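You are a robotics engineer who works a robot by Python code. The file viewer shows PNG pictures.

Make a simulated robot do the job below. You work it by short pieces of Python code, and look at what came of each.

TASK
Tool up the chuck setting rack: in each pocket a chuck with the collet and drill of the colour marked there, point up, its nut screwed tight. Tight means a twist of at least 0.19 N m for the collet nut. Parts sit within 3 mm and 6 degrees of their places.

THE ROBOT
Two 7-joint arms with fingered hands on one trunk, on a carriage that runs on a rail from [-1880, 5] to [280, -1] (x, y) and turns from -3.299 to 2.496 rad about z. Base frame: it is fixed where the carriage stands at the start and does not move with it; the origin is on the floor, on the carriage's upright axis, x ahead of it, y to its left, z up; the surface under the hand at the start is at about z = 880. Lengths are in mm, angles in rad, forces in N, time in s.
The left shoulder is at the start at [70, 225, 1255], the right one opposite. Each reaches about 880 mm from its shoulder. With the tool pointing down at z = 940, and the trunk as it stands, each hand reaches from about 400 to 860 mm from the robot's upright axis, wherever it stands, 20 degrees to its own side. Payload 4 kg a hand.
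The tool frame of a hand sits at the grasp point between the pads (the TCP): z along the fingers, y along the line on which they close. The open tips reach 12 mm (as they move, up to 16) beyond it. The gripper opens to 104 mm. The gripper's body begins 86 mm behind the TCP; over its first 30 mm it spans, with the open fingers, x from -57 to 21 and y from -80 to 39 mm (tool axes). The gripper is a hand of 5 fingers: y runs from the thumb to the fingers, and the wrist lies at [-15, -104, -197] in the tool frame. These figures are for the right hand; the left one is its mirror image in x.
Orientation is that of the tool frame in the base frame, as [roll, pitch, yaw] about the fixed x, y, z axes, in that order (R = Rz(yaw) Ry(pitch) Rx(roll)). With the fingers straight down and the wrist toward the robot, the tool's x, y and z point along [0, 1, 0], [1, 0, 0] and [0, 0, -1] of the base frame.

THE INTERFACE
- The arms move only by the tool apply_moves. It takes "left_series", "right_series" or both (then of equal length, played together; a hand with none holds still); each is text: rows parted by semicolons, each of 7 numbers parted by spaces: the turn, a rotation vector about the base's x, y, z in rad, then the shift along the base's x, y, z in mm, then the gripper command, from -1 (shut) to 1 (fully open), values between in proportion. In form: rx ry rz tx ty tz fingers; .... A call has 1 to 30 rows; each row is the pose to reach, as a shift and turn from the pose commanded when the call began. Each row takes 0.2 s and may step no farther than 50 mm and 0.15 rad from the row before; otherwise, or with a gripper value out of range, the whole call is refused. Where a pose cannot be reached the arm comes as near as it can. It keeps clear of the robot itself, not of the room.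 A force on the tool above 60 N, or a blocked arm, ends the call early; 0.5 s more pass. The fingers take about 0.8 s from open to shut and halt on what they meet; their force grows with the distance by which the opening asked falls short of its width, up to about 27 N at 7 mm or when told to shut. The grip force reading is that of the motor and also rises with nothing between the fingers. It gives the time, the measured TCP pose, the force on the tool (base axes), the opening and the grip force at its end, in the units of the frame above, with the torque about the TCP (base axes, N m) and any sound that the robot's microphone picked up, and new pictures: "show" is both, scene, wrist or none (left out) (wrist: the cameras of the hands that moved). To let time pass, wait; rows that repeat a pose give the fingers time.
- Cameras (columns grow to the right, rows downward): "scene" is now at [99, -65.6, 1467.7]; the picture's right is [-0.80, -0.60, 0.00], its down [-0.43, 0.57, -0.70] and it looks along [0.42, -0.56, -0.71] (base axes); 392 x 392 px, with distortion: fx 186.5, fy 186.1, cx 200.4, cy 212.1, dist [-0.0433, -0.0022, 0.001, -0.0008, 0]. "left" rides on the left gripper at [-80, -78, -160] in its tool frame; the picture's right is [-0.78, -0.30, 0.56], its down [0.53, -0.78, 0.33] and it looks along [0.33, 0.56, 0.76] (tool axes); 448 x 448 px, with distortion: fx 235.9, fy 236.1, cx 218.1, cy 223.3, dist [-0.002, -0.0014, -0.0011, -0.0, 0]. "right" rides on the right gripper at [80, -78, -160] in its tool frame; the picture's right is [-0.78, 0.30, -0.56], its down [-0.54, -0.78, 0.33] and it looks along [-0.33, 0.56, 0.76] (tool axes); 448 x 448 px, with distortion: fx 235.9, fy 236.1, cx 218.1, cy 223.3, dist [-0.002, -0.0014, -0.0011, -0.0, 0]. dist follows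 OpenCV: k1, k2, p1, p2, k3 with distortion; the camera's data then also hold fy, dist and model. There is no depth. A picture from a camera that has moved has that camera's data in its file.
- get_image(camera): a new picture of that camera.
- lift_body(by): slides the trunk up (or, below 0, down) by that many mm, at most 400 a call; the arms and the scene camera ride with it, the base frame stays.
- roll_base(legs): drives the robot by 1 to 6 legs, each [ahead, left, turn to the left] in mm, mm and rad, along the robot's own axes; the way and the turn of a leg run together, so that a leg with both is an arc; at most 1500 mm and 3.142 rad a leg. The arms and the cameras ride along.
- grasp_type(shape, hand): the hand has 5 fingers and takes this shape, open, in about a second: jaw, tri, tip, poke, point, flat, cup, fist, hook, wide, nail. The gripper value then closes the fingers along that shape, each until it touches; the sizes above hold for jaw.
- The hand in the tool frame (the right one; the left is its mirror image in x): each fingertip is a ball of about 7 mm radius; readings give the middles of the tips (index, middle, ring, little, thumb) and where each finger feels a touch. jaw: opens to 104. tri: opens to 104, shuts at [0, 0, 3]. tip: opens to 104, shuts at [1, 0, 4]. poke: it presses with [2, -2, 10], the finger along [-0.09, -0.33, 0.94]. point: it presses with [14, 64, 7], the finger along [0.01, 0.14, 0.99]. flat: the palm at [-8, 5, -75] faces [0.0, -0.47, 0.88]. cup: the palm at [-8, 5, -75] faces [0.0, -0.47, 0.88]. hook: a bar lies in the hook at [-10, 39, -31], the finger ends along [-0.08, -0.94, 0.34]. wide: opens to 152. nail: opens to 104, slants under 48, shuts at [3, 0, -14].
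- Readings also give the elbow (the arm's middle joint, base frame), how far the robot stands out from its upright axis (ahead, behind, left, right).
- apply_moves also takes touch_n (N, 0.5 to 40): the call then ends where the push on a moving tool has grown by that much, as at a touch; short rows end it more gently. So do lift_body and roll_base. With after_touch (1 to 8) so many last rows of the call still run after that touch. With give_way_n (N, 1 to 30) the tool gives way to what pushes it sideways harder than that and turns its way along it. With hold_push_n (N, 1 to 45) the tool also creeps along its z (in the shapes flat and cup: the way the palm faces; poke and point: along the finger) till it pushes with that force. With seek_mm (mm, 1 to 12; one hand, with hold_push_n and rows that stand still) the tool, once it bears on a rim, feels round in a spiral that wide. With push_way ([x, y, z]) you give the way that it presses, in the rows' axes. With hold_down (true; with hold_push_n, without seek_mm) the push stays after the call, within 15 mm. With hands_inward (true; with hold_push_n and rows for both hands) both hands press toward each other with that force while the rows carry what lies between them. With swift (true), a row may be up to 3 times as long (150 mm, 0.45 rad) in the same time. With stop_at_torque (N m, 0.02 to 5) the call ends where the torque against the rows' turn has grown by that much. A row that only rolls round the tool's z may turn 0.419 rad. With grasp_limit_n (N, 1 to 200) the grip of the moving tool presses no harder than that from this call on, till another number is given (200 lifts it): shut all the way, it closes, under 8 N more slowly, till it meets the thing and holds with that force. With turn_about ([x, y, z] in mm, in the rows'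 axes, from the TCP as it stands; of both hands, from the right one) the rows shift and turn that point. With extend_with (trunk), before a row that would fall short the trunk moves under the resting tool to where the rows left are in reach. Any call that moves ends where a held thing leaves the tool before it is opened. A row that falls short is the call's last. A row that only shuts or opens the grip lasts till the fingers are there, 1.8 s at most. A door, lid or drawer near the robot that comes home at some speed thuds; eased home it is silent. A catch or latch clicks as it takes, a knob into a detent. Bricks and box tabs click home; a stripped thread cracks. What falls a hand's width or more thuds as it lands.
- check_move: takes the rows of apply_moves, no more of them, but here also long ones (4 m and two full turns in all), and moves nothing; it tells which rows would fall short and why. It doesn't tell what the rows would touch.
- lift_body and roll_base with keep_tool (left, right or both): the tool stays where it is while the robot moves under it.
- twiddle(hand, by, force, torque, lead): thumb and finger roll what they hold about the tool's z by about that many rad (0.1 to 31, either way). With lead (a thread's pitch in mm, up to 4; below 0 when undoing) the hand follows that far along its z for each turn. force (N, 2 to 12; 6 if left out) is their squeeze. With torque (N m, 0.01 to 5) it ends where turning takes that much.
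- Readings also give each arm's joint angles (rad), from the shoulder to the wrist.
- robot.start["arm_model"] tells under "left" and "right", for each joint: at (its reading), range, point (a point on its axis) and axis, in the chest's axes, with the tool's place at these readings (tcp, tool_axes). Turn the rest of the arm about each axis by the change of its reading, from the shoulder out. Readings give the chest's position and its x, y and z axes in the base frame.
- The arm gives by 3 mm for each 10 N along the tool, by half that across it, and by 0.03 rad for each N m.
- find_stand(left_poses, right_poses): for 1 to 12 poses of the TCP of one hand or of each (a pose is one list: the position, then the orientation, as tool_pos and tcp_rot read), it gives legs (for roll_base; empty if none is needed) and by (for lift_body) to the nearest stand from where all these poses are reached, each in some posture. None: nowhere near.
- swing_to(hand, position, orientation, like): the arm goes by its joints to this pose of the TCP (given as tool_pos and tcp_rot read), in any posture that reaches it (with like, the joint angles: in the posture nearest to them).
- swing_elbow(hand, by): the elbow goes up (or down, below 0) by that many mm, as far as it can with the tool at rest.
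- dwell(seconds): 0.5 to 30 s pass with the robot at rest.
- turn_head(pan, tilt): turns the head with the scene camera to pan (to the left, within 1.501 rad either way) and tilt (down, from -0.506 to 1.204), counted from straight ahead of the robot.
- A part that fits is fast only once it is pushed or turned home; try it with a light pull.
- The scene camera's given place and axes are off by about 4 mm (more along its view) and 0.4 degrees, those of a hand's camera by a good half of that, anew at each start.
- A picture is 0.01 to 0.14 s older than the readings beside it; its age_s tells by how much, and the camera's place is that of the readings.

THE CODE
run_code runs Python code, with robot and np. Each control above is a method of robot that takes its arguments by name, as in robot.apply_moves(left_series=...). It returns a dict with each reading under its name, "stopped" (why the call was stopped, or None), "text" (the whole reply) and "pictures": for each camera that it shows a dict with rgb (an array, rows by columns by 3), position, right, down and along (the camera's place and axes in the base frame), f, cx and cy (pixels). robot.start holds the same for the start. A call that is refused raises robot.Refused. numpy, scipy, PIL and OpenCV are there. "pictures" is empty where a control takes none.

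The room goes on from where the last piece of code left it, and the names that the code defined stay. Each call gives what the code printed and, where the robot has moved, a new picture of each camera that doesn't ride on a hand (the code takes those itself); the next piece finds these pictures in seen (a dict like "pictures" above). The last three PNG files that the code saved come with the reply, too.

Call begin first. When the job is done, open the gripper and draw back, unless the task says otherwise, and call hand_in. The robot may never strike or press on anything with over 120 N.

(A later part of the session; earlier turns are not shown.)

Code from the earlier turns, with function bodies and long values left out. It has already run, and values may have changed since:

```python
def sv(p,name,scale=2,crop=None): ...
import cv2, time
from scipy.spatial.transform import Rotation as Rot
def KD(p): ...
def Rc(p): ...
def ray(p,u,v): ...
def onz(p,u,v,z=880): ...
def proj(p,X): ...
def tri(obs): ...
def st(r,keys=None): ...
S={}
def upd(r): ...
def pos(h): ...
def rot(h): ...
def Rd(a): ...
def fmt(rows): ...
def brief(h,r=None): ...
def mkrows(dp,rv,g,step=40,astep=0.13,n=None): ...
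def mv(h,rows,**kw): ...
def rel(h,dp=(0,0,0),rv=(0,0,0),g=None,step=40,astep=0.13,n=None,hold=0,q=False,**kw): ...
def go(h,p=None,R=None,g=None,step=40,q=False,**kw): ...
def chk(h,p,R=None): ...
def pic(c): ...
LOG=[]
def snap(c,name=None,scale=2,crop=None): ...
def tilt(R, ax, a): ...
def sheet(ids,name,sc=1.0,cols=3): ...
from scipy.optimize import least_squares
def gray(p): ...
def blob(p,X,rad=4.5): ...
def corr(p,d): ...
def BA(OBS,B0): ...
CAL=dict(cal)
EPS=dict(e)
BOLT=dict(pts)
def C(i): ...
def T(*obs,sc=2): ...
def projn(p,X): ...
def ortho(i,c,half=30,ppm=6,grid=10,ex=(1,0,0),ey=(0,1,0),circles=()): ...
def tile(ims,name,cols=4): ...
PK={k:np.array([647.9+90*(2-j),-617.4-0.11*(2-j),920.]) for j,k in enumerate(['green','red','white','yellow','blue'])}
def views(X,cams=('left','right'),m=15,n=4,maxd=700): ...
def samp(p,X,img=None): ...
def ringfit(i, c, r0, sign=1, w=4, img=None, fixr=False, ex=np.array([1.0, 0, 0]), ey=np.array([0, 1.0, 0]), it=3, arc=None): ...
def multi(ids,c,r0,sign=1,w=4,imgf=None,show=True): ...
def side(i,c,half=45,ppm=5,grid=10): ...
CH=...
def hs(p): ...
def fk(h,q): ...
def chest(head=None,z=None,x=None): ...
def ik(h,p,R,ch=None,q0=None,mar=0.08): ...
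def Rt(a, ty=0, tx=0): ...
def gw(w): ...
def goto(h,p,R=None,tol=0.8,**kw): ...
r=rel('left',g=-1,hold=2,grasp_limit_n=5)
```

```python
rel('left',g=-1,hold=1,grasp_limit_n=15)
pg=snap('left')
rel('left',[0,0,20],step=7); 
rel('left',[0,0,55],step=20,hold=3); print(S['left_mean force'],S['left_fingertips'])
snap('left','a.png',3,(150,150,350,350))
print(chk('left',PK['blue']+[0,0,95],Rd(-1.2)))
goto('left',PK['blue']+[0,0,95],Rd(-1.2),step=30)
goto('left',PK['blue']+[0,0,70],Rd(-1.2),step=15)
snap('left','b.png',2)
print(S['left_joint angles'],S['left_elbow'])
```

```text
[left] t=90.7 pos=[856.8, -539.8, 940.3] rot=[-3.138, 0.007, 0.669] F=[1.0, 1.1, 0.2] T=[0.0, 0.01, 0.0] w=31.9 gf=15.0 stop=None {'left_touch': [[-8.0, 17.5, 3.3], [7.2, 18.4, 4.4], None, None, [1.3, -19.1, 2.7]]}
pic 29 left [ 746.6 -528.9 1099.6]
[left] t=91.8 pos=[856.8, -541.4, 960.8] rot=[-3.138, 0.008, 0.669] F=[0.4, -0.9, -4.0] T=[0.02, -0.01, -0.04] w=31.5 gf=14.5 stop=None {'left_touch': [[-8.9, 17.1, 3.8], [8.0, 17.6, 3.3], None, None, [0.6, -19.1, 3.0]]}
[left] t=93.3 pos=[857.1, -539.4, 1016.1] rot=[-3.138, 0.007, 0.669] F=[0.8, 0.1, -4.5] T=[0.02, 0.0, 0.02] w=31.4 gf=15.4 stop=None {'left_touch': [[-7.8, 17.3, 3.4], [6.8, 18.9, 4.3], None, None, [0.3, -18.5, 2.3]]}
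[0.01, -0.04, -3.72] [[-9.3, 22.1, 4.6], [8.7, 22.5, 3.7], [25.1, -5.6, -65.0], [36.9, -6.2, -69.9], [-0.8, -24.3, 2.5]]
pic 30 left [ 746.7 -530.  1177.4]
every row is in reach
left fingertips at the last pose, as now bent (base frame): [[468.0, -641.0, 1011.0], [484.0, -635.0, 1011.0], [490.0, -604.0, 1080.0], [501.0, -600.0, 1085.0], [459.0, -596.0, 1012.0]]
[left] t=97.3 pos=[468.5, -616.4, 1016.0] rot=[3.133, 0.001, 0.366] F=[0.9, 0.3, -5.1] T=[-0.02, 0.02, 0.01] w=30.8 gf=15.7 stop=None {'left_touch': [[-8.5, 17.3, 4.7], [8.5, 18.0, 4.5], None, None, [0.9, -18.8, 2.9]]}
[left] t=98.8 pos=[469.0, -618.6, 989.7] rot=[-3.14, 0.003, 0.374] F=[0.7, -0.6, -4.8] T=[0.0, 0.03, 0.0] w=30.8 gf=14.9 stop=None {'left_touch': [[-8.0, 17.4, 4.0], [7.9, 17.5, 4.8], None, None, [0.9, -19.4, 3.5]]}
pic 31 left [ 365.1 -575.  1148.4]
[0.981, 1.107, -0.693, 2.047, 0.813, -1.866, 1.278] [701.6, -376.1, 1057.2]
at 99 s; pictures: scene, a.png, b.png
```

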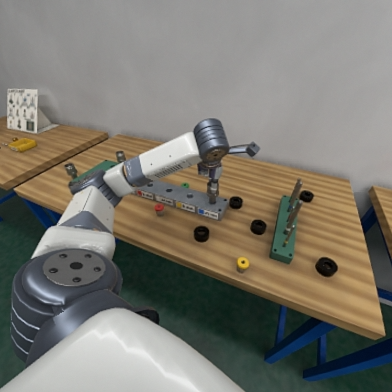

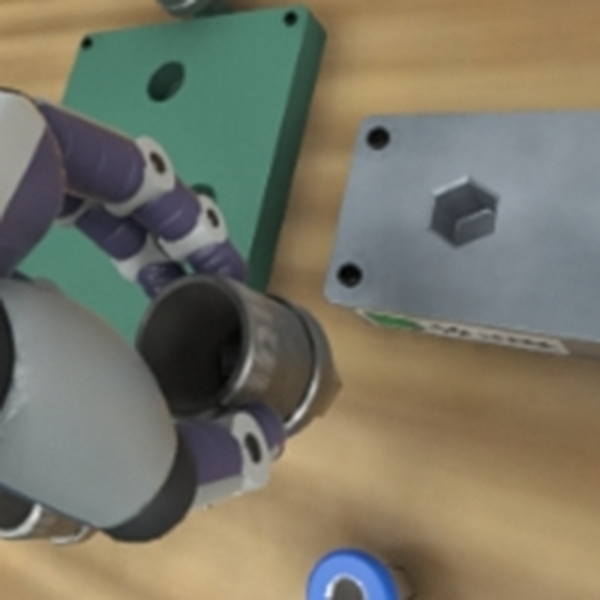

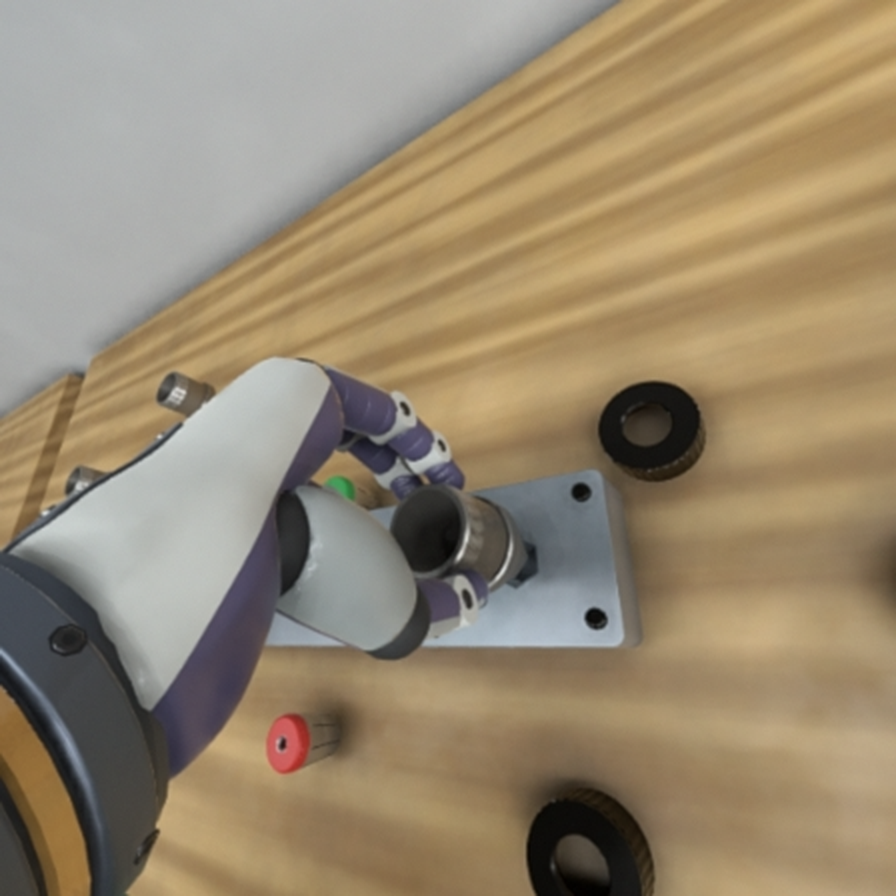

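```python
def tool_of(i):
    # tool pose implied by the camera pose of the picture
    p=LOG[i] if not isinstance(i,dict) else i
    h=p['cam']; Rt_=Rc(p)@CT[h][1].T
    return np.array(p['position'])-Rt_@CT[h][0],Rt_
CT={}
for h in ('left','right'):
    L=[p for p in LOG if p['cam']==h and 'tp' in p]
    CT[h]=(np.mean([p['tR'].inv().apply(p['position']-p['tp']) for p in L],0),Rot.from_matrix([p['tR'].as_matrix().T@Rc(p) for p in L]).mean().as_matrix())
    print(h,CT[h][0],np.std([p['tR'].inv().apply(p['position']-p['tp']) for p in L],0),np.std([(Rot.from_matrix(p['tR'].as_matrix().T@Rc(p)@CT[h][1].T)).as_rotvec() for p in L],0)*1000)
def TC(i):
    # picture with its camera pose given in the tool frame
    p=dict(LOG[i]); h=p['cam']; p['position']=CT[h][0]; p['right'],p['down'],p['along']=CT[h][1].T
    return p
ims=[]
for i in (29,30,31):
    ims.append(ortho(TC(i),[0,0,-11.5],26,8,circles=(16.3,19.5),ex=(1,0,0),ey=(0,-1,0)))
for i in (29,30,31):
    ims.append(ortho(TC(i),[0,0,60.5],26,8,circles=(10,11.55),ex=(1,0,0),ey=(0,-1,0)))
tile(ims,'a.png',3)
for k in ('r3','r4'):
    c=blob(C(-1),BOLT[k])
    if c is not None: print(k,onz(C(-1),*c,BOLT[k][2])-BOLT[k])
```

```text
left [ -81.33  -77.15 -158.96] [0.56 0.87 0.83] [1.34 1.25 0.93]
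right [  79.62  -78.53 -159.31] [0.69 1.21 0.86] [1.18 1.15 1.17]
r3 [1.15 1.25 0.  ]
r4 [1.31 1.24 0.  ]
at 99 s; pictures: a.png
```

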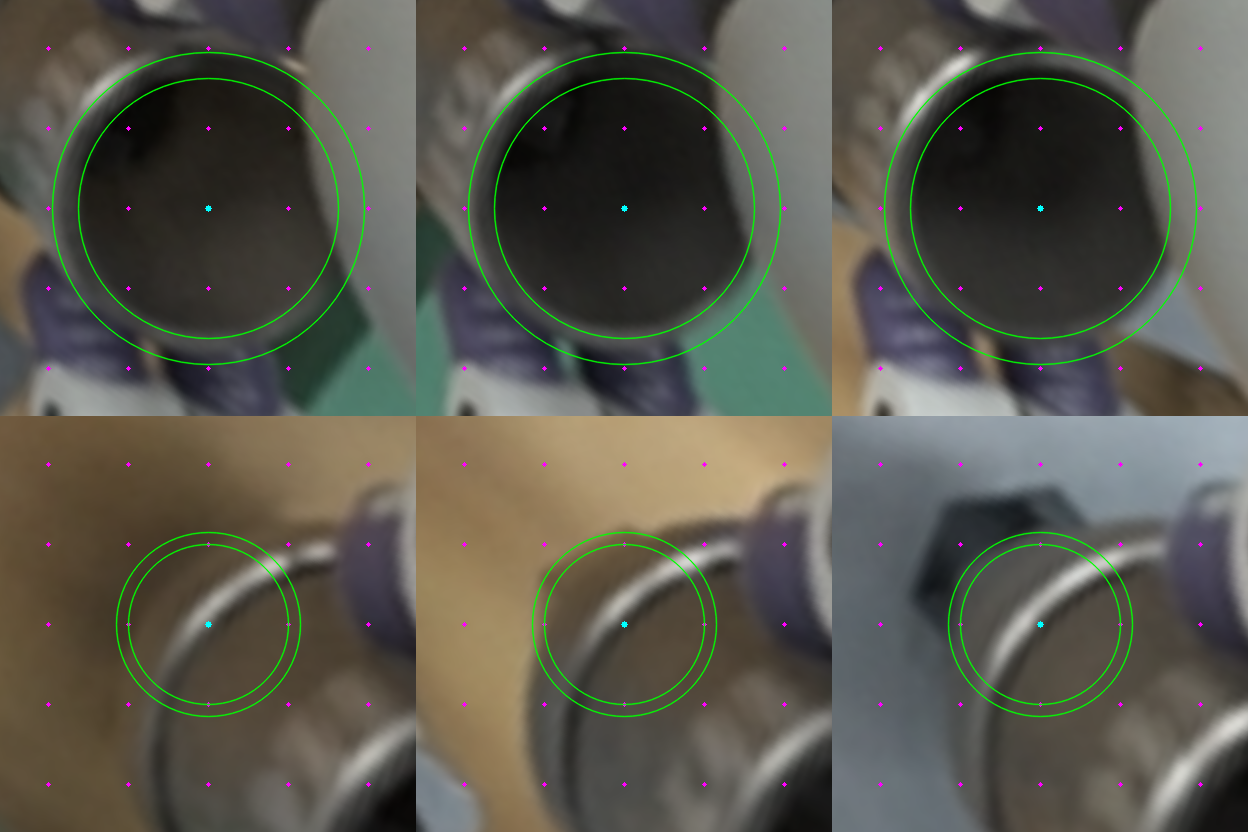

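```python
def enh(im,lo=1,hi=99):
    a,b=np.percentile(im,[lo,hi]); return np.clip((im.astype(float)-a)/(b-a)*255,0,255).astype(np.uint8)
rel('left',[-1.0,1.5,-3],[0,0,-0.35])
p=snap('left')
for k in ('r3','r4'):
    c=blob(C(-1),BOLT[k])
    if c is not None: print(k,onz(C(-1),*c,BOLT[k][2])-BOLT[k])
print(tool_of(-1)[0])
ims=[ortho(TC(i),[-4,-4,60.5],16,13,0,ex=(1,0,0),ey=(0,-1,0)) for i in (30,31,-1)]
tile([enh(i) for i in ims],'a.png',3)
```

```text
[left] t=99.8 pos=[466.7, -616.3, 985.8] rot=[3.14, 0.003, 0.024] F=[0.1, -0.7, -5.1] T=[0.01, -0.01, 0.02] w=30.8 gf=15.0 stop=None {'left_touch': [[-8.8, 16.6, 3.8], [7.6, 17.7, 3.7], None, None, [-0.1, -19.3, 3.0]]}
pic 32 left [ 385.1 -540.1 1145. ]
r3 [1.27 0.32 0.  ]
r4 [1.47 0.43 0.  ]
[ 467.73 -615.91  986.06]
at 100 s; pictures: scene, a.png
```

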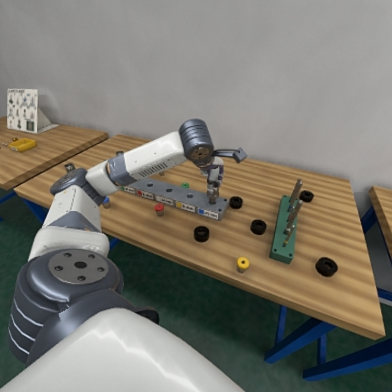

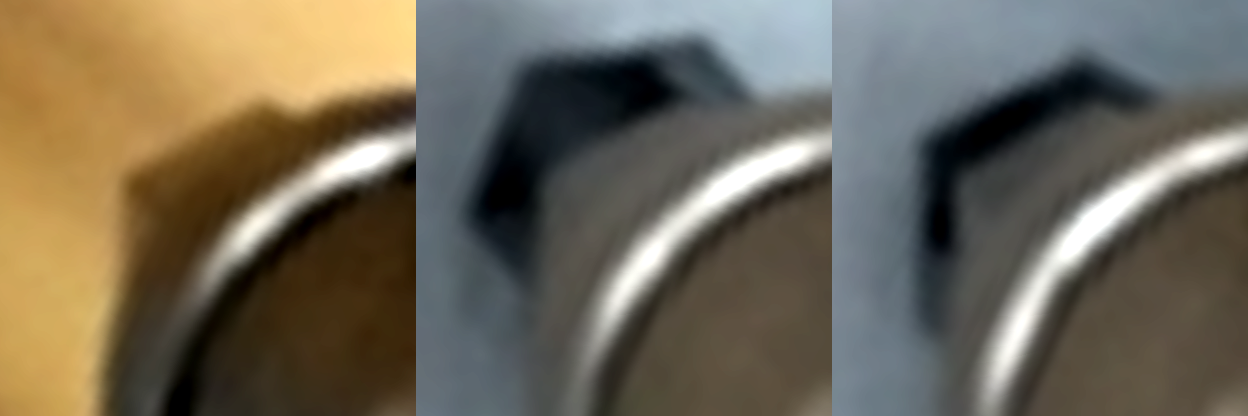

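```python
rel('left',[1.5,-0.9,0],q=True)
r=rel('left',[0,0,-34],step=4,touch_n=5)
snap('left','a.png',3,(150,150,350,350))
```

```text
[left] t=102.9 pos=[467.7, -615.7, 953.3] rot=[3.14, 0.005, 0.021] F=[0.8, -0.6, -3.5] T=[-0.02, 0.05, 0.02] w=29.7 gf=15.0 stop=None {'left_touch': [[-7.9, 17.7, 3.9], [8.0, 18.2, 4.2], None, None, [0.6, -19.0, 3.3]]}
pic 33 left [ 385.5 -540.3 1111.1]
at 103 s; pictures: scene, a.png
```

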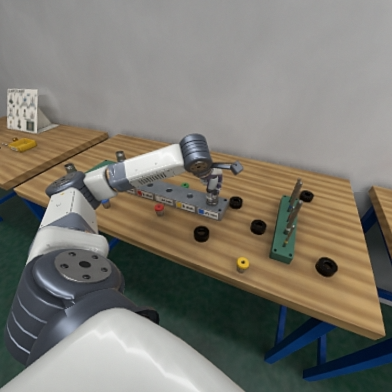

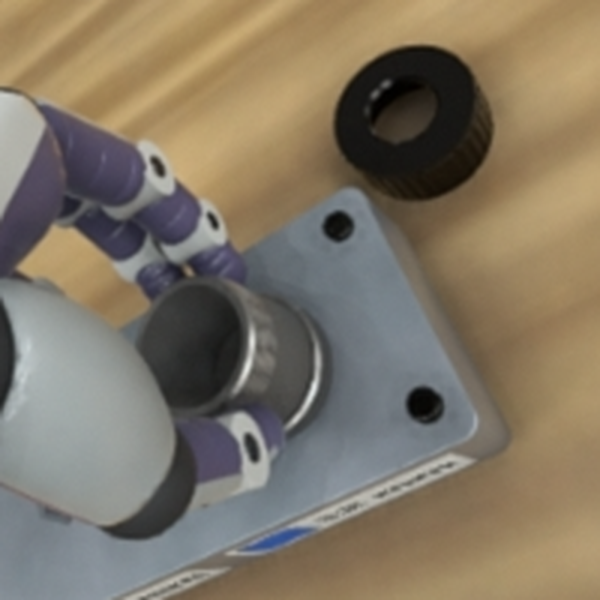

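```python
r=rel('left',[0,0,-8],step=1.5,touch_n=7)
r=upd(robot.dwell(seconds=0.6)); print(S['left_mean force'],S['left_tool_pos'],S['left_fingertips'])
snap('left','a.png',3,(150,150,350,350)); print(tool_of(-1)[0])
```

```text
[left] t=104.3 pos=[467.8, -615.9, 951.7] rot=[3.14, 0.005, 0.021] F=[-1.9, -1.1, -1.6] T=[0.01, 0.01, 0.04] w=29.8 gf=15.3 stop=stopped in row 5 (left hand): the force on the tool changed by as much as was asked; the commanded pose now lies on the row's line, as far along as the tool got {'left_touch': [[-8.1, 17.2, 3.7], [7.8, 18.7, 3.7], None, None, [-0.2, -18.6, 2.7]]}
[-1.94, -0.26, -1.89] [467.9, -615.9, 951.8] [[-9.0, 21.2, 4.2], [9.0, 21.8, 4.3], [25.1, -5.6, -65.0], [36.9, -6.2, -69.9], [-0.3, -23.6, 3.4]]
pic 34 left [ 385.9 -539.8 1110.1]
[ 468.04 -615.4   950.82]
at 105 s; pictures: scene, a.png
```

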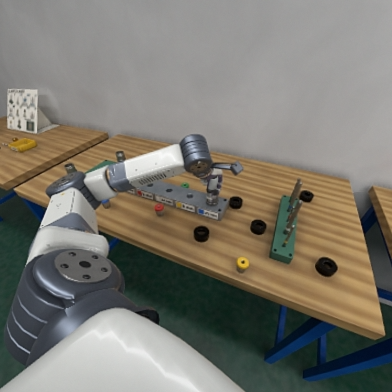

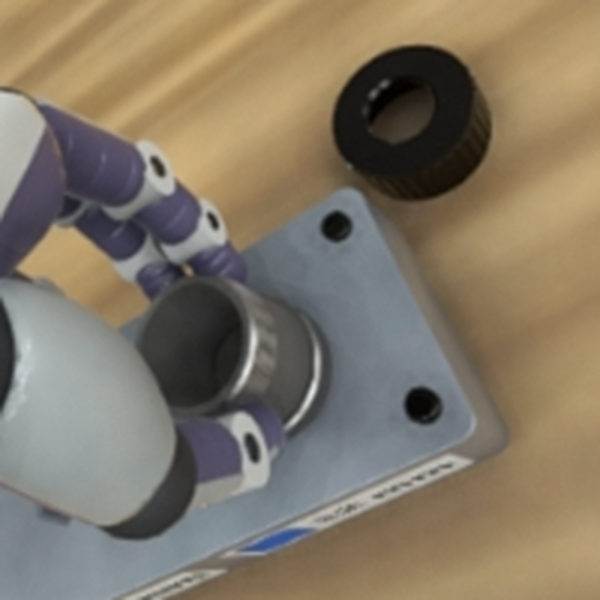

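```python
r=rel('left',[0,0,-2],n=2,hold=3); print(S['left_mean force'])
r=rel('left',[0,0,1.5],n=1,hold=1)
rel('left',g=gw(60),hold=1)
rel('left',[0,0,45],step=15)
p=snap('left','a.png',3,(150,150,400,400))
rel('left',[50,0,0],step=25)
p=snap('left')
print(multi([-1,-2],PK['blue']+[0,0,42],16.3))
tile([ortho(i,PK['blue']+[0,0,42],26,8,circles=(16.3,19.5)) for i in (-1,-2)],'b.png',2)
```

```text
[left] t=106.0 pos=[467.8, -615.9, 951.5] rot=[3.138, 0.005, 0.021] F=[-3.8, -1.4, 0.1] T=[-0.03, 0.01, -0.03] w=29.6 gf=15.5 stop=None {'left_touch': [[-7.4, 17.2, 4.1], [8.1, 17.8, 3.9], None, None, [0.2, -18.6, 2.7]]}
[-3.0, -0.94, 0.34]
[left] t=106.5 pos=[467.9, -615.9, 951.7] rot=[3.14, 0.005, 0.021] F=[-2.6, -1.4, -0.4] T=[-0.01, 0.03, 0.01] w=29.6 gf=14.6 stop=None {'left_touch': [[-6.7, 16.6, 4.0], [8.6, 17.9, 3.6], None, None, [0.0, -18.7, 3.1]]}
[left] t=108.8 pos=[467.4, -616.1, 951.8] rot=[3.14, 0.003, 0.021] F=[0.9, -0.3, -0.2] T=[-0.01, 0.0, 0.02] w=60.8 gf=0.0 stop=None {}
[left] t=109.8 pos=[468.0, -615.6, 996.3] rot=[3.14, 0.003, 0.021] F=[-0.1, -0.4, 0.3] T=[0.0, -0.01, 0.0] w=60.8 gf=0.1 stop=None {}
pic 35 left [ 386.2 -540.  1155.1]
[left] t=110.7 pos=[517.2, -615.1, 995.8] rot=[3.14, 0.002, 0.019] F=[0.6, 0.3, 0.0] T=[0.01, -0.01, -0.03] w=60.8 gf=0.0 stop=None {}
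pic 36 left [ 434.8 -541.5 1154.6]
    (-1, array([ 465.1 , -613.79,  971.2 ]), 15.59, 0.02, 72)
    (-2, array([ 464.89, -611.99,  971.2 ]), 15.62, 0.1, 61)
[ 465.03 -612.87  971.21]
at 111 s; pictures: scene, a.png, b.png
```

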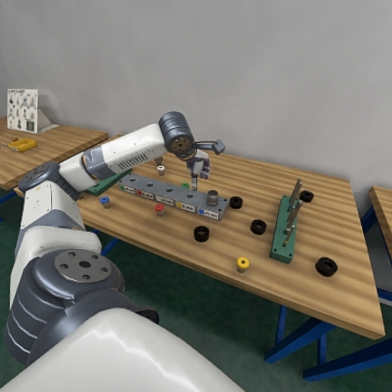

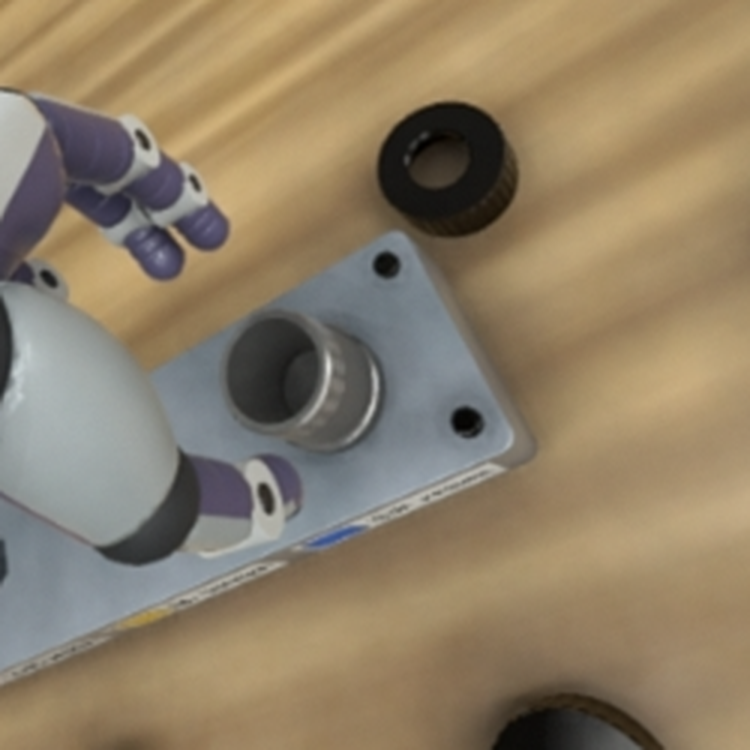

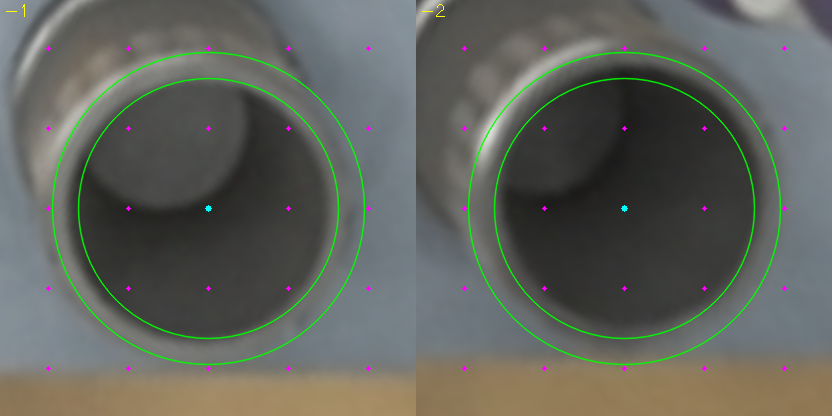

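```python
def reg(i,q=False):
    i=i%len(LOG); EPS.pop(i,None); p0=C(i); ob=[]
    for k in BOLT:
        c=blob(p0,BOLT[k])
        if c is not None and np.linalg.norm(c-proj(p0,BOLT[k]))<5: ob.append((k,c))
    if not ob: 
        if not q: print('reg: no bolts')
        return
    s2=np.array([.8,.8,.8,.002,.002,.002])
    f=lambda d:np.concatenate([(proj(corr(p0,d),BOLT[k])-c)/0.25 for k,c in ob]+[d/s2])
    so=least_squares(f,np.zeros(6),x_scale=s2); EPS[i]=so.x
    if not q: print('reg',i,[k for k,c in ob],Rc(p0)@so.x[:3],np.abs(so.fun[:-6]).max().round(2))
reg(-1);reg(-2)
print(multi([-1,-2],PK['blue']+[0,0,42],16.3))
L='left'
def offs(i,c,r0=16.3,sign=1,img=None,**kw):
    # ring centre at known height, as an offset from the TCP (base axes), from one picture
    p=corr(LOG[i],CAL[LOG[i]['cam']]); tp,tR=tool_of(i)
    o=ringfit(p,c,r0,sign,img=img,**kw); return o[0]-tp,o
def travel(p,R,z=1060,step=35):
    if pos(L)[2]<z-2: rel(L,[0,0,z-pos(L)[2]],step=25,q=True)
    t=chk(L,[p[0],p[1],max(z,p[2])],R)
    assert t.startswith('every'),t
    go(L,[p[0],p[1],max(z,p[2])],R,step=step,q=True); assert S['stopped'] is None,S['stopped']
    r=go(L,p,R,step=20); assert S['stopped'] is None,S['stopped']
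    print('elbow',S['left_elbow'],S['left_joint angles'])
rel(L,g=gw(66),q=True)
travel(CH['D']+[0,0,35],Rd(-0.6),1020)
snap(L,'a.png'); d,o=offs(-1,CH['D']); print(d,o)
```

```text
reg 36 ['r3', 'r4'] [ 0.5   0.73 -0.15] 0.41
reg 35 ['r3', 'r4', 's3'] [-1.12 -0.49  0.08] 0.25
    (-1, array([ 467.3 , -616.48,  962.04]), 16.34, 0.01, 72)
    (-2, array([ 467.27, -616.43,  962.04]), 16.39, 0.1, 61)
[ 467.3  -616.46  961.98]
[left] t=116.3 pos=[984.7, -468.7, 987.0] rot=[3.139, -0.006, 0.975] F=[0.4, 0.5, -0.4] T=[0.01, -0.02, -0.03] w=65.7 gf=0.1 stop=None {}
elbow [790.4, -106.1, 1252.2] [0.925, 2.166, -1.29, 1.506, 1.433, -0.864, 0.895]
pic 37 left [ 874.7 -494.  1144.8]
[ -1.92   0.8  -34.42] (array([ 983.02, -468.74,  952.  ]), 16.37, 0.08, 65)
at 116 s; pictures: scene, a.png
```

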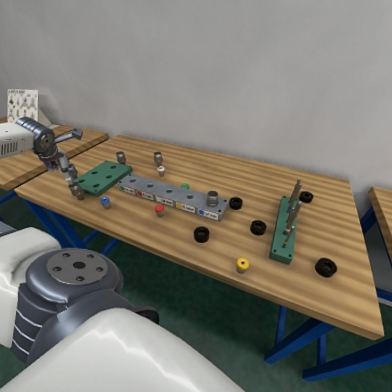

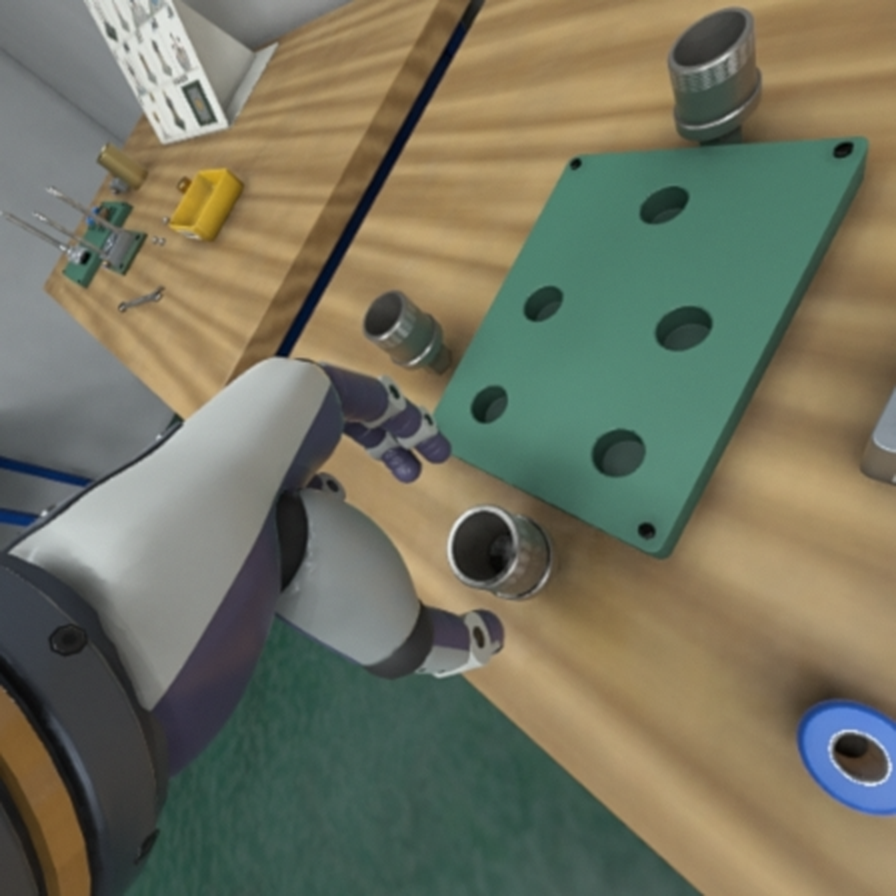

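```python
reg(-1); print(ringfit(-1,CH['D'],16.3))
def close(w0,f=15,f0=5):
    rel(L,g=gw(w0),hold=1,q=True)
    rel(L,g=-1,hold=2,grasp_limit_n=f0)
    if f!=f0: rel(L,g=-1,hold=1,grasp_limit_n=f)
    print(S['left_fingertips'])
rel(L,[d[0]*0.7,d[1]*0.7,0],q=True)
r=rel(L,[0,0,d[2]-11.5],touch_n=3,step=15); assert r['stopped'] is None
snap(L)
close(48)
snap(L); print('tool',tool_of(-1)[0])
rel(L,[0,0,20],step=7,q=True); rel(L,[0,0,55],step=20,hold=3); print(S['left_mean force'])
rel(L,[-150,-10,0],step=30,hold=1)
snap(L,'b.png',3,(150,150,350,350))
ims=[ortho(TC(i),[0,0,-11.5],26,8,circles=(16.3,19.5),ex=(1,0,0),ey=(0,-1,0)) for i in (-3,-2,-1)]
ims+=[enh(ortho(TC(i),[-4,-4,60.5],16,13,0,ex=(1,0,0),ey=(0,-1,0))) for i in (-3,-2,-1)]
tile(ims,'a.png',3)
```

```text
reg 37 ['p1', 'p2', 'p3'] [0.58 0.95 0.11] 0.48
(array([ 986.29, -468.6 ,  952.  ]), 16.3, 0.09, 66)
[left] t=119.2 pos=[983.1, -468.7, 939.9] rot=[3.139, -0.006, 0.975] F=[0.2, -0.8, 0.4] T=[0.0, 0.03, 0.0] w=65.7 gf=0.1 stop=None {}
pic 38 left [ 873.2 -492.3 1099.2]
[left] t=122.5 pos=[983.2, -468.8, 940.4] rot=[3.139, -0.006, 0.975] F=[0.9, -0.6, -0.5] T=[0.01, -0.02, -0.01] w=33.0 gf=4.9 stop=None {'left_touch': [[-6.9, 17.8, 3.8], [8.4, 19.1, 4.4], None, None, [1.5, -18.2, 2.7]]}
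[left] t=123.3 pos=[983.3, -468.8, 940.1] rot=[3.139, -0.006, 0.975] F=[1.5, -0.4, 0.5] T=[-0.01, -0.02, -0.01] w=32.2 gf=14.8 stop=None {'left_touch': [[-7.5, 18.6, 3.6], [9.1, 19.2, 4.4], None, None, [-0.6, -17.5, 2.9]]}
[[-8.5, 22.3, 3.8], [8.5, 24.0, 4.4], [25.7, -4.0, -65.2], [36.8, -5.0, -69.6], [0.4, -23.1, 3.3]]
pic 39 left [ 873.2 -492.2 1099.3]
tool [ 983.79 -467.57  941.18]
[left] t=125.6 pos=[985.8, -469.2, 1013.6] rot=[3.141, -0.006, 0.975] F=[0.2, -0.3, -4.0] T=[-0.01, 0.01, -0.01] w=31.1 gf=15.2 stop=None {'left_touch': [[-6.2, 18.2, 3.8], [9.5, 19.1, 4.4], None, None, [0.8, -18.5, 2.7]]}
[-0.16, 0.08, -3.97]
[left] t=127.4 pos=[834.2, -478.9, 1015.3] rot=[3.139, -0.008, 0.975] F=[-0.3, 0.1, -4.5] T=[0.01, 0.0, 0.0] w=31.3 gf=14.9 stop=None {'left_touch': [[-6.9, 17.5, 3.7], [9.6, 18.8, 3.9], None, None, [1.3, -17.4, 2.5]]}
pic 40 left [ 724.2 -503.6 1172.8]
at 127 s; pictures: scene, b.png, a.png
```

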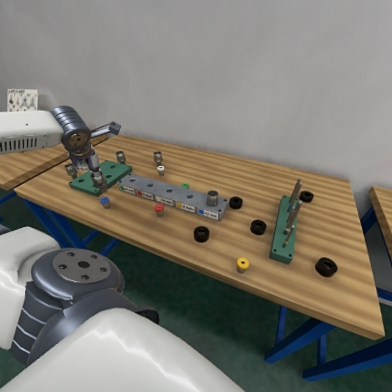

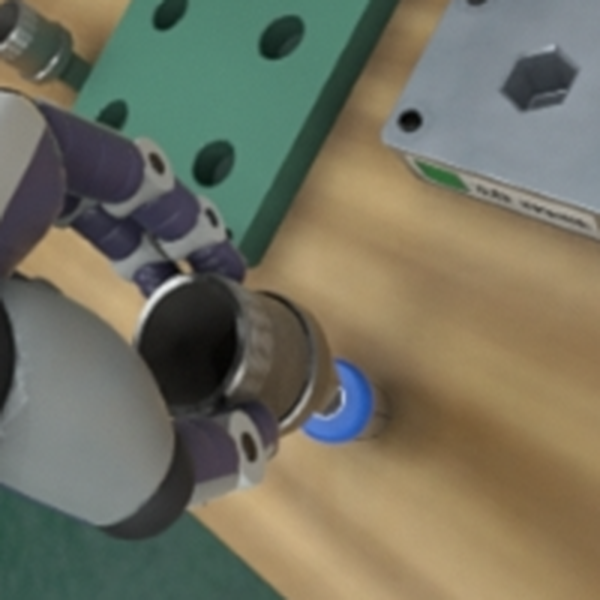

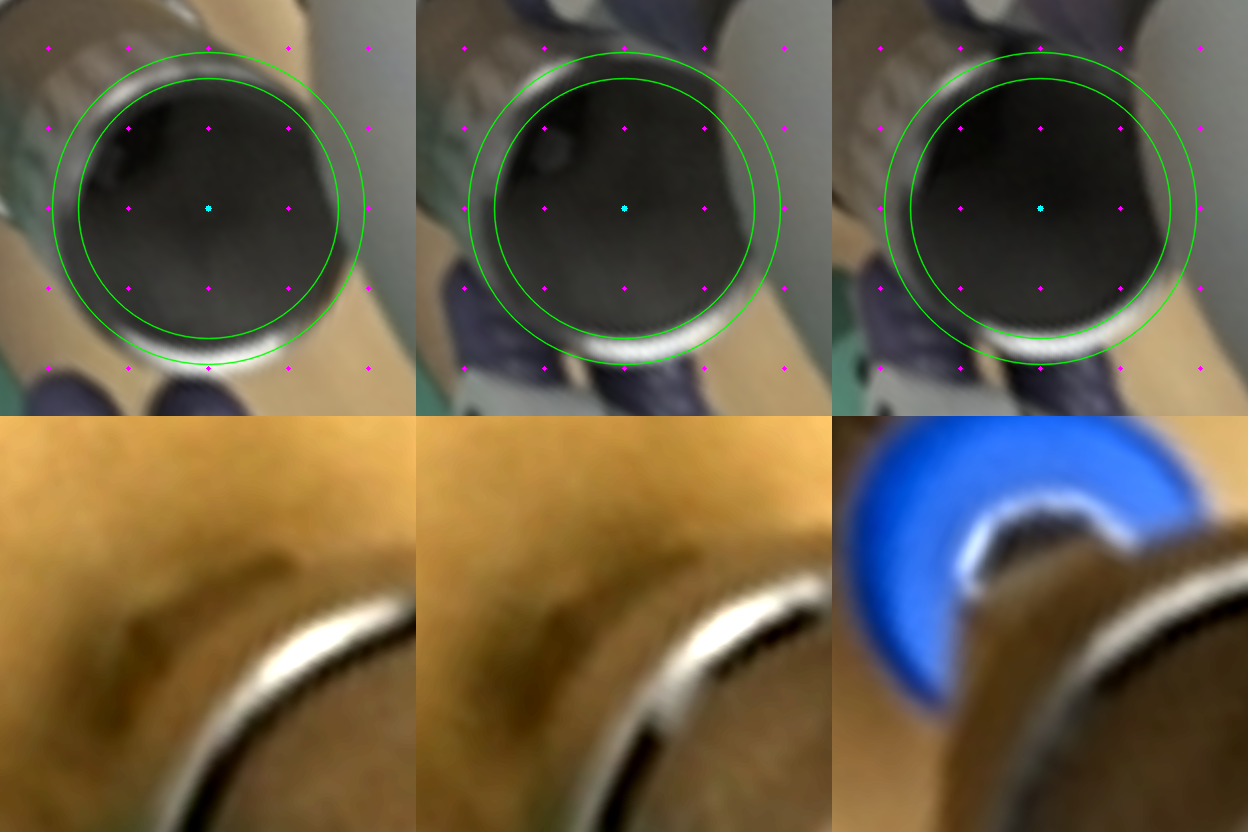

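```python
def hexpts(c,af,a0):
    th=a0+np.arange(7)*np.pi/3; return np.array(c)+af/np.sqrt(3)*np.c_[np.cos(th),np.sin(th),0*th]
def drawpoly(im,p,X,c,half,ppm,col,ex=(1,0,0),ey=(0,1,0)):
    # draw 3D points X as seen through camera p on the ortho plane through c
    ex=np.array(ex,float);ey=np.array(ey,float);n=np.cross(ex,ey);o=np.array(p['position']);c=np.array(c,float)
    D=X-o; Y=o+D*(((c-o)@n)/(D@n))[:,None]-c
    uv=np.c_[(Y@ex+half)*ppm,(half-Y@ey)*ppm]
    cv2.polylines(im,[np.round(uv*16).astype(np.int32)],False,col,1,cv2.LINE_AA,4); return im
travel(PK['yellow']+[0,0,66],Rd(-1.5),1045)
snap(L,'b.png'); reg(-1)
def pocketview(k,zb,name='a.png'):
    p=C(-1); c=PK[k].copy(); c[2]=zb
    im=enh(ortho(-1,c,20,16,0)); im2=im.copy()
    drawpoly(im2,p,hexpts(PK[k],25,np.pi/2),c,20,16,(0,255,0)); drawpoly(im2,p,hexpts(c,20,np.pi/2),c,20,16,(255,0,255))
    tile([im,im2],name,2)
pocketview('yellow',pos(L)[2]-60.5)
```

```text
[left] t=131.9 pos=[557.5, -618.1, 983.7] rot=[3.138, 0.004, 0.077] F=[0.5, -0.2, -3.0] T=[0.01, 0.01, 0.01] w=30.0 gf=15.2 stop=None {'left_touch': [[-6.9, 18.0, 4.1], [8.0, 19.7, 3.3], None, None, [0.7, -18.7, 2.5]]}
elbow [780.1, -278.1, 1124.1] [0.517, 1.511, -0.344, 2.023, 1.094, -1.33, 0.906]
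pic 41 left [ 470.7 -546.7 1142.7]
reg 41 ['r3', 'r4'] [-0.04 -0.22  0.08] 0.22
at 132 s; pictures: scene, b.png, a.png
```

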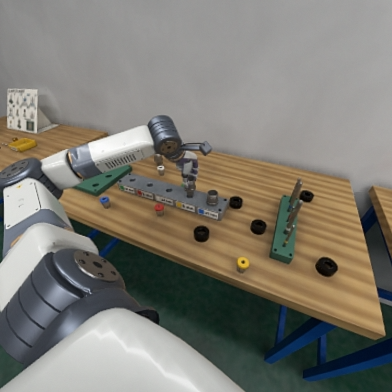

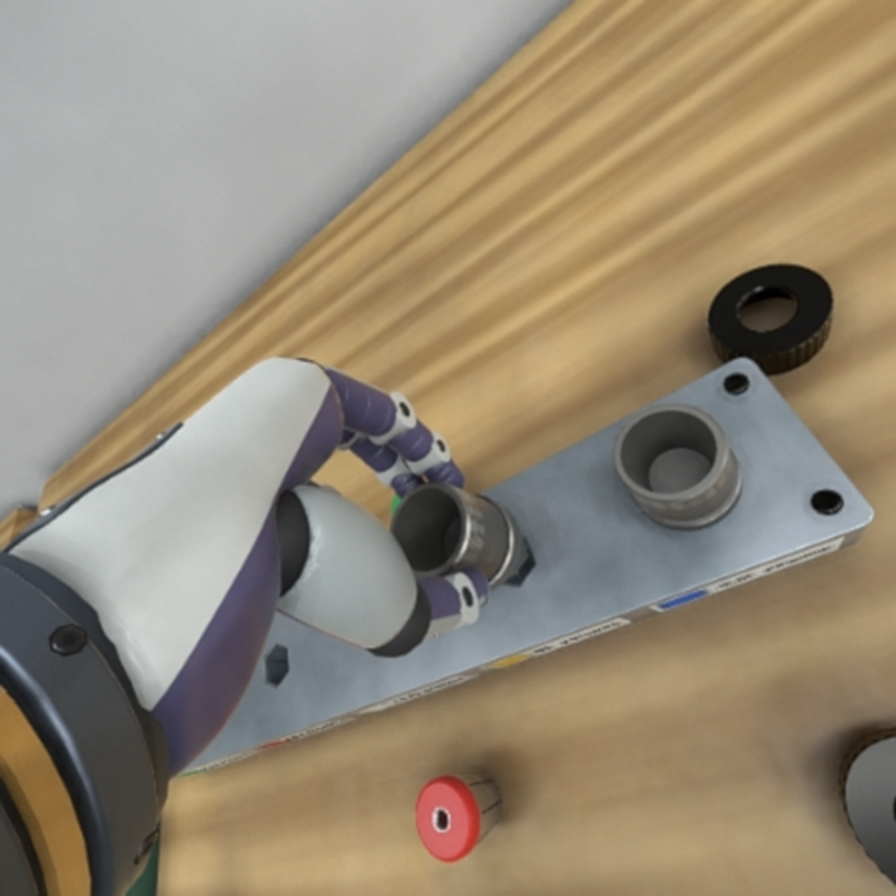

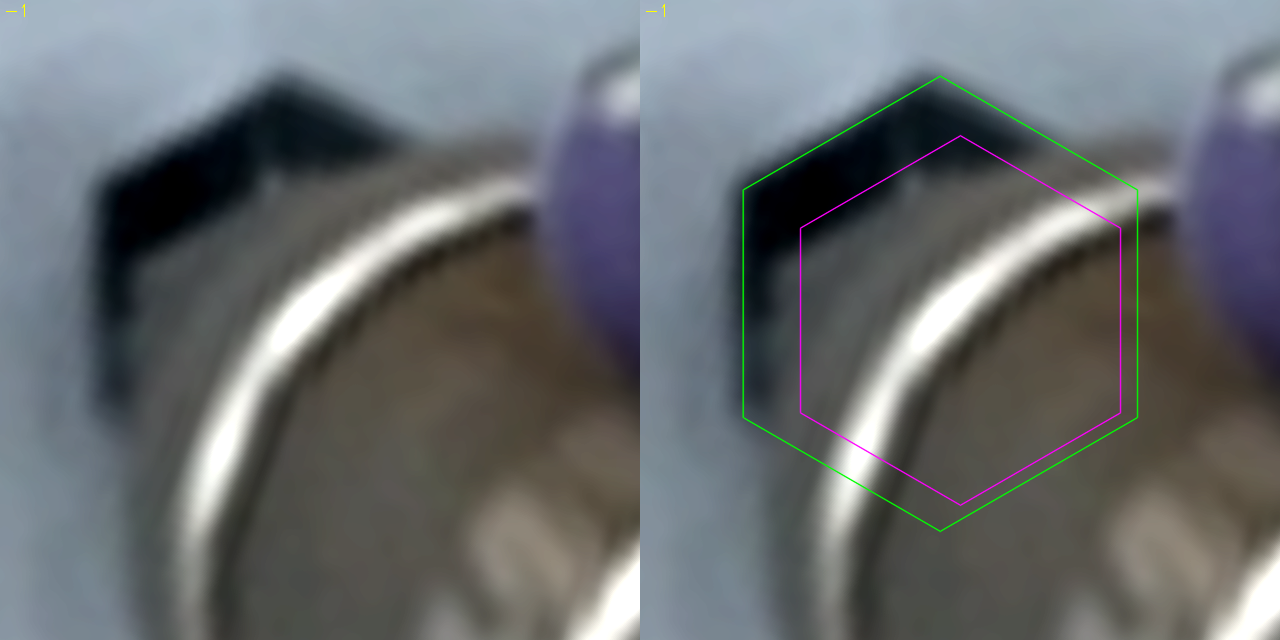

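```python
rel(L,[1.2,2.3,0],[0,0,-0.04],q=True)
snap(L); reg(-1); pocketview('yellow',pos(L)[2]-60.5)
r=rel(L,[0,0,-37],step=3,touch_n=7)
r=upd(robot.dwell(seconds=0.6)); print(S['left_mean force'],S['left_tool_pos'])
```

```text
pic 42 left [ 475.8 -541.4 1143.8]
reg 42 ['r3', 'r4'] [-0.04  0.14 -0.15] 0.26
[left] t=136.0 pos=[557.8, -615.4, 950.5] rot=[3.135, 0.006, 0.035] F=[-2.6, -1.7, -1.3] T=[0.05, -0.02, 0.03] w=31.3 gf=15.2 stop=stopped in row 13 (left hand): the force on the tool changed by as much as was asked; the commanded pose now lies on the row's line, as far along as the tool got {'left_touch': [[-7.4, 17.6, 4.1], [7.1, 19.2, 3.9], None, None, [-0.7, -17.9, 2.8]]}
[-3.71, -1.5, -0.79] [557.9, -615.4, 950.4]
at 137 s; pictures: scene, a.png
```

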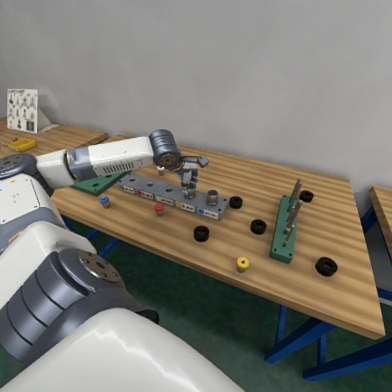

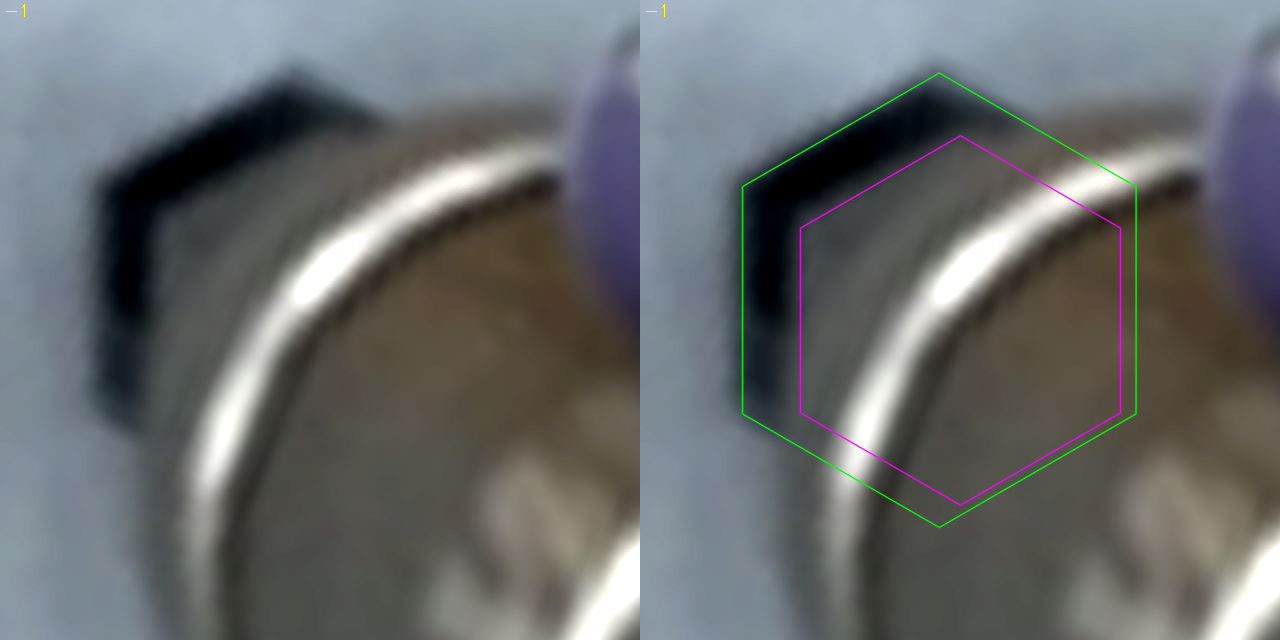

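```python
def release(w=58,up=45):
    rel(L,g=gw(w),hold=1,q=True); rel(L,[0,0,up],step=15)
release()
snap(L); reg(-1); print(ringfit(-1,PK['yellow']+[0,0,42],16.3))
rel(L,[60,60,70],step=30)
for k,tys in (('A',(-0.35,-0.45,-0.55)),('B',(-0.65,-0.75)),('C',(-0.55,-0.65))):
    for ty in tys:
        for head in (-1.9,-2.1):
            out=[]
            for z in (1075,1110):
                best=[]
                for a in np.arange(-1.0,0.8,0.1):
                    m=9;ee=0
                    for dz in (-12,45):
                        q,e_,P=ik('left',CH[k]+[0,0,dz],Rt(a,ty),chest(head,z,279),q0=[0.8,1.6,-0.9,0.8,1.0,-0.9,1.5],mar=0.05)
                        m=min(m,q[3]); ee=max(ee,e_)
                    best.append((round(float(ee),1) if ee>0.5 else 0,-round(float(m),2),z,round(float(a),1)))
                best.sort(); out.append(best[0])
            print(k,ty,head,out)
```

```text
[left] t=139.5 pos=[557.2, -615.7, 995.2] rot=[3.135, 0.006, 0.035] F=[-0.2, 0.1, 0.4] T=[-0.02, -0.02, -0.01] w=57.8 gf=0.0 stop=None {}
pic 43 left [ 476.2 -539.1 1153.5]
reg 43 ['r3', 'r4'] [-0.74 -0.78  0.46] 0.27
(array([ 557.14, -616.73,  962.  ]), 16.41, 0.11, 61)
[left] t=140.8 pos=[617.9, -555.5, 1065.7] rot=[3.135, 0.006, 0.033] F=[0.8, -0.4, 0.8] T=[0.01, -0.01, 0.01] w=57.8 gf=0.0 stop=None {}
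A -0.35 -1.9 [(0, -0.5, 1075, -0.4), (0, -0.57, 1110, -0.4)]
A -0.35 -2.1 [(0, -0.69, 1075, -0.4), (0, -0.74, 1110, -0.4)]
A -0.45 -1.9 [(0, -0.67, 1075, -0.3), (0, -0.71, 1110, -0.4)]
A -0.45 -2.1 [(0, -0.81, 1075, -0.3), (0, -0.85, 1110, -0.3)]
A -0.55 -1.9 [(0, -0.8, 1075, -0.3), (0, -0.83, 1110, -0.3)]
A -0.55 -2.1 [(0, -0.92, 1075, -0.2), (0, -0.95, 1110, -0.2)]
B -0.65 -1.9 [(0, -0.45, 1075, -0.0), (0, -0.49, 1110, -0.0)]
B -0.65 -2.1 [(0, -0.52, 1075, 0.1), (0, -0.56, 1110, 0.1)]
B -0.75 -1.9 [(0, -0.63, 1075, 0.1), (0, -0.65, 1110, 0.1)]
B -0.75 -2.1 [(0, -0.68, 1075, 0.1), (0, -0.69, 1110, 0.1)]
C -0.55 -1.9 [(0, -0.58, 1075, 0.2), (0, -0.63, 1110, 0.3)]
C -0.55 -2.1 [(0, -0.44, 1075, 0.3), (0, -0.5, 1110, 0.3)]
C -0.65 -1.9 [(0, -0.73, 1075, 0.3), (0, -0.76, 1110, 0.3)]
C -0.65 -2.1 [(0, -0.63, 1075, 0.3), (0, -0.67, 1110, 0.4)]
at 141 s; pictures: scene
```

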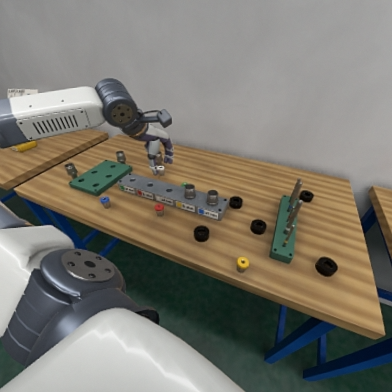

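```python
upd(robot.roll_base(legs=[[0,0,-0.14]],keep_tool='left')); upd(robot.lift_body(by=-28,keep_tool='left')); print(S['chest position'],S['chest axes'])
upd(robot.turn_head(pan=0.9,tilt=0.65))
rel(L,g=gw(68),q=True)
def tcp_for(g,R,gp=(0.3,0,3.7)): return np.array(g,float)-R.apply(gp)
RA=Rt(-0.4,-0.4)
travel(tcp_for(CH['A']+[0,0,32],RA),RA,1030)
snap(L,'a.png'); reg(-1); print(ringfit(-1,CH['A'],16.3)); d,o=offs(-1,CH['A']); print(d,o, d-RA.apply([0.3,0,3.7]))
```

```text
[279.9, 0.6, 1110.9] [[-0.4546, -0.8907, 0.0001], [0.8907, -0.4546, 0.0], [0.0, 0.0001, 1.0]]
[left] t=150.7 pos=[834.6, -821.3, 988.5] rot=[-3.141, 0.4, 1.173] F=[-0.4, 0.0, 0.2] T=[-0.02, 0.0, 0.01] w=67.4 gf=0.0 stop=None {}
elbow [693.5, -387.1, 1185.8] [-0.688, 1.887, 0.305, 0.778, 1.578, -0.85, 1.309]
pic 44 left [ 757.8 -803.7 1164.6]
reg: no bolts
(array([ 832.07, -821.22,  952.  ]), 18.81, 0.14, 62)
[ -3.82   1.92 -34.51] (array([ 830.24, -819.15,  952.  ]), 17.94, 0.35, 49) [ -3.37   2.99 -30.99]
at 151 s; pictures: scene, a.png
```

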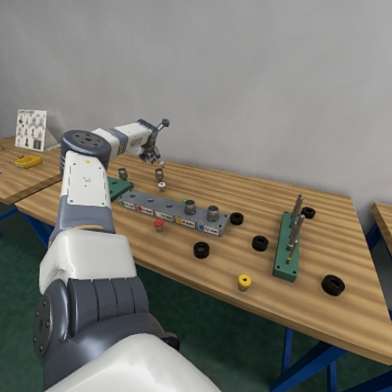

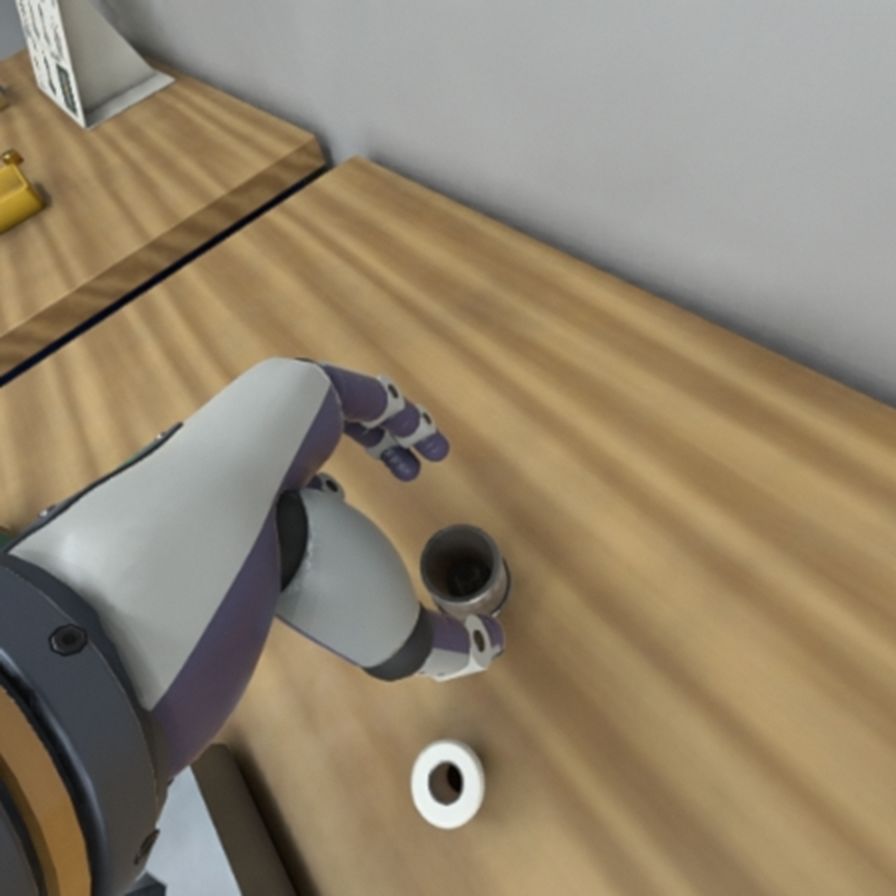

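```python
def offs(i,c,r0=16.3,sign=1,img=None,**kw):
    tp,tR=tool_of(i); o=ringfit(LOG[i],c,r0,sign,img=img,**kw); return o[0]-tp,o
for i in (26,27,28,29,30,38,39,40): reg(i,True)
ims=[]
for k,ids in dict(A=[1,26,27,30],C=[2,37,38,39]).items():
    for i in ids:
        c=CH[k].copy(); c[2]=880
        im=enh(ortho(i,c,20,8,0)); cv2.circle(im,(160,160),int(11.5*8),(0,255,0),1); ims.append(im)
for i in (26,27,44,44):
    c=CH['B'].copy(); c[2]=880
    if i==44: ims.append(ortho(i,CH['A'],26.667,6,circles=(16.3,19.5))); continue
    im=enh(ortho(i,c,20,8,0)); cv2.circle(im,(160,160),int(11.5*8),(0,255,0),1); ims.append(im)
ims=[cv2.resize(i,(320,320)) for i in ims]
tile(ims,'a.png',4)
```

```text
at 151 s; pictures: a.png
```

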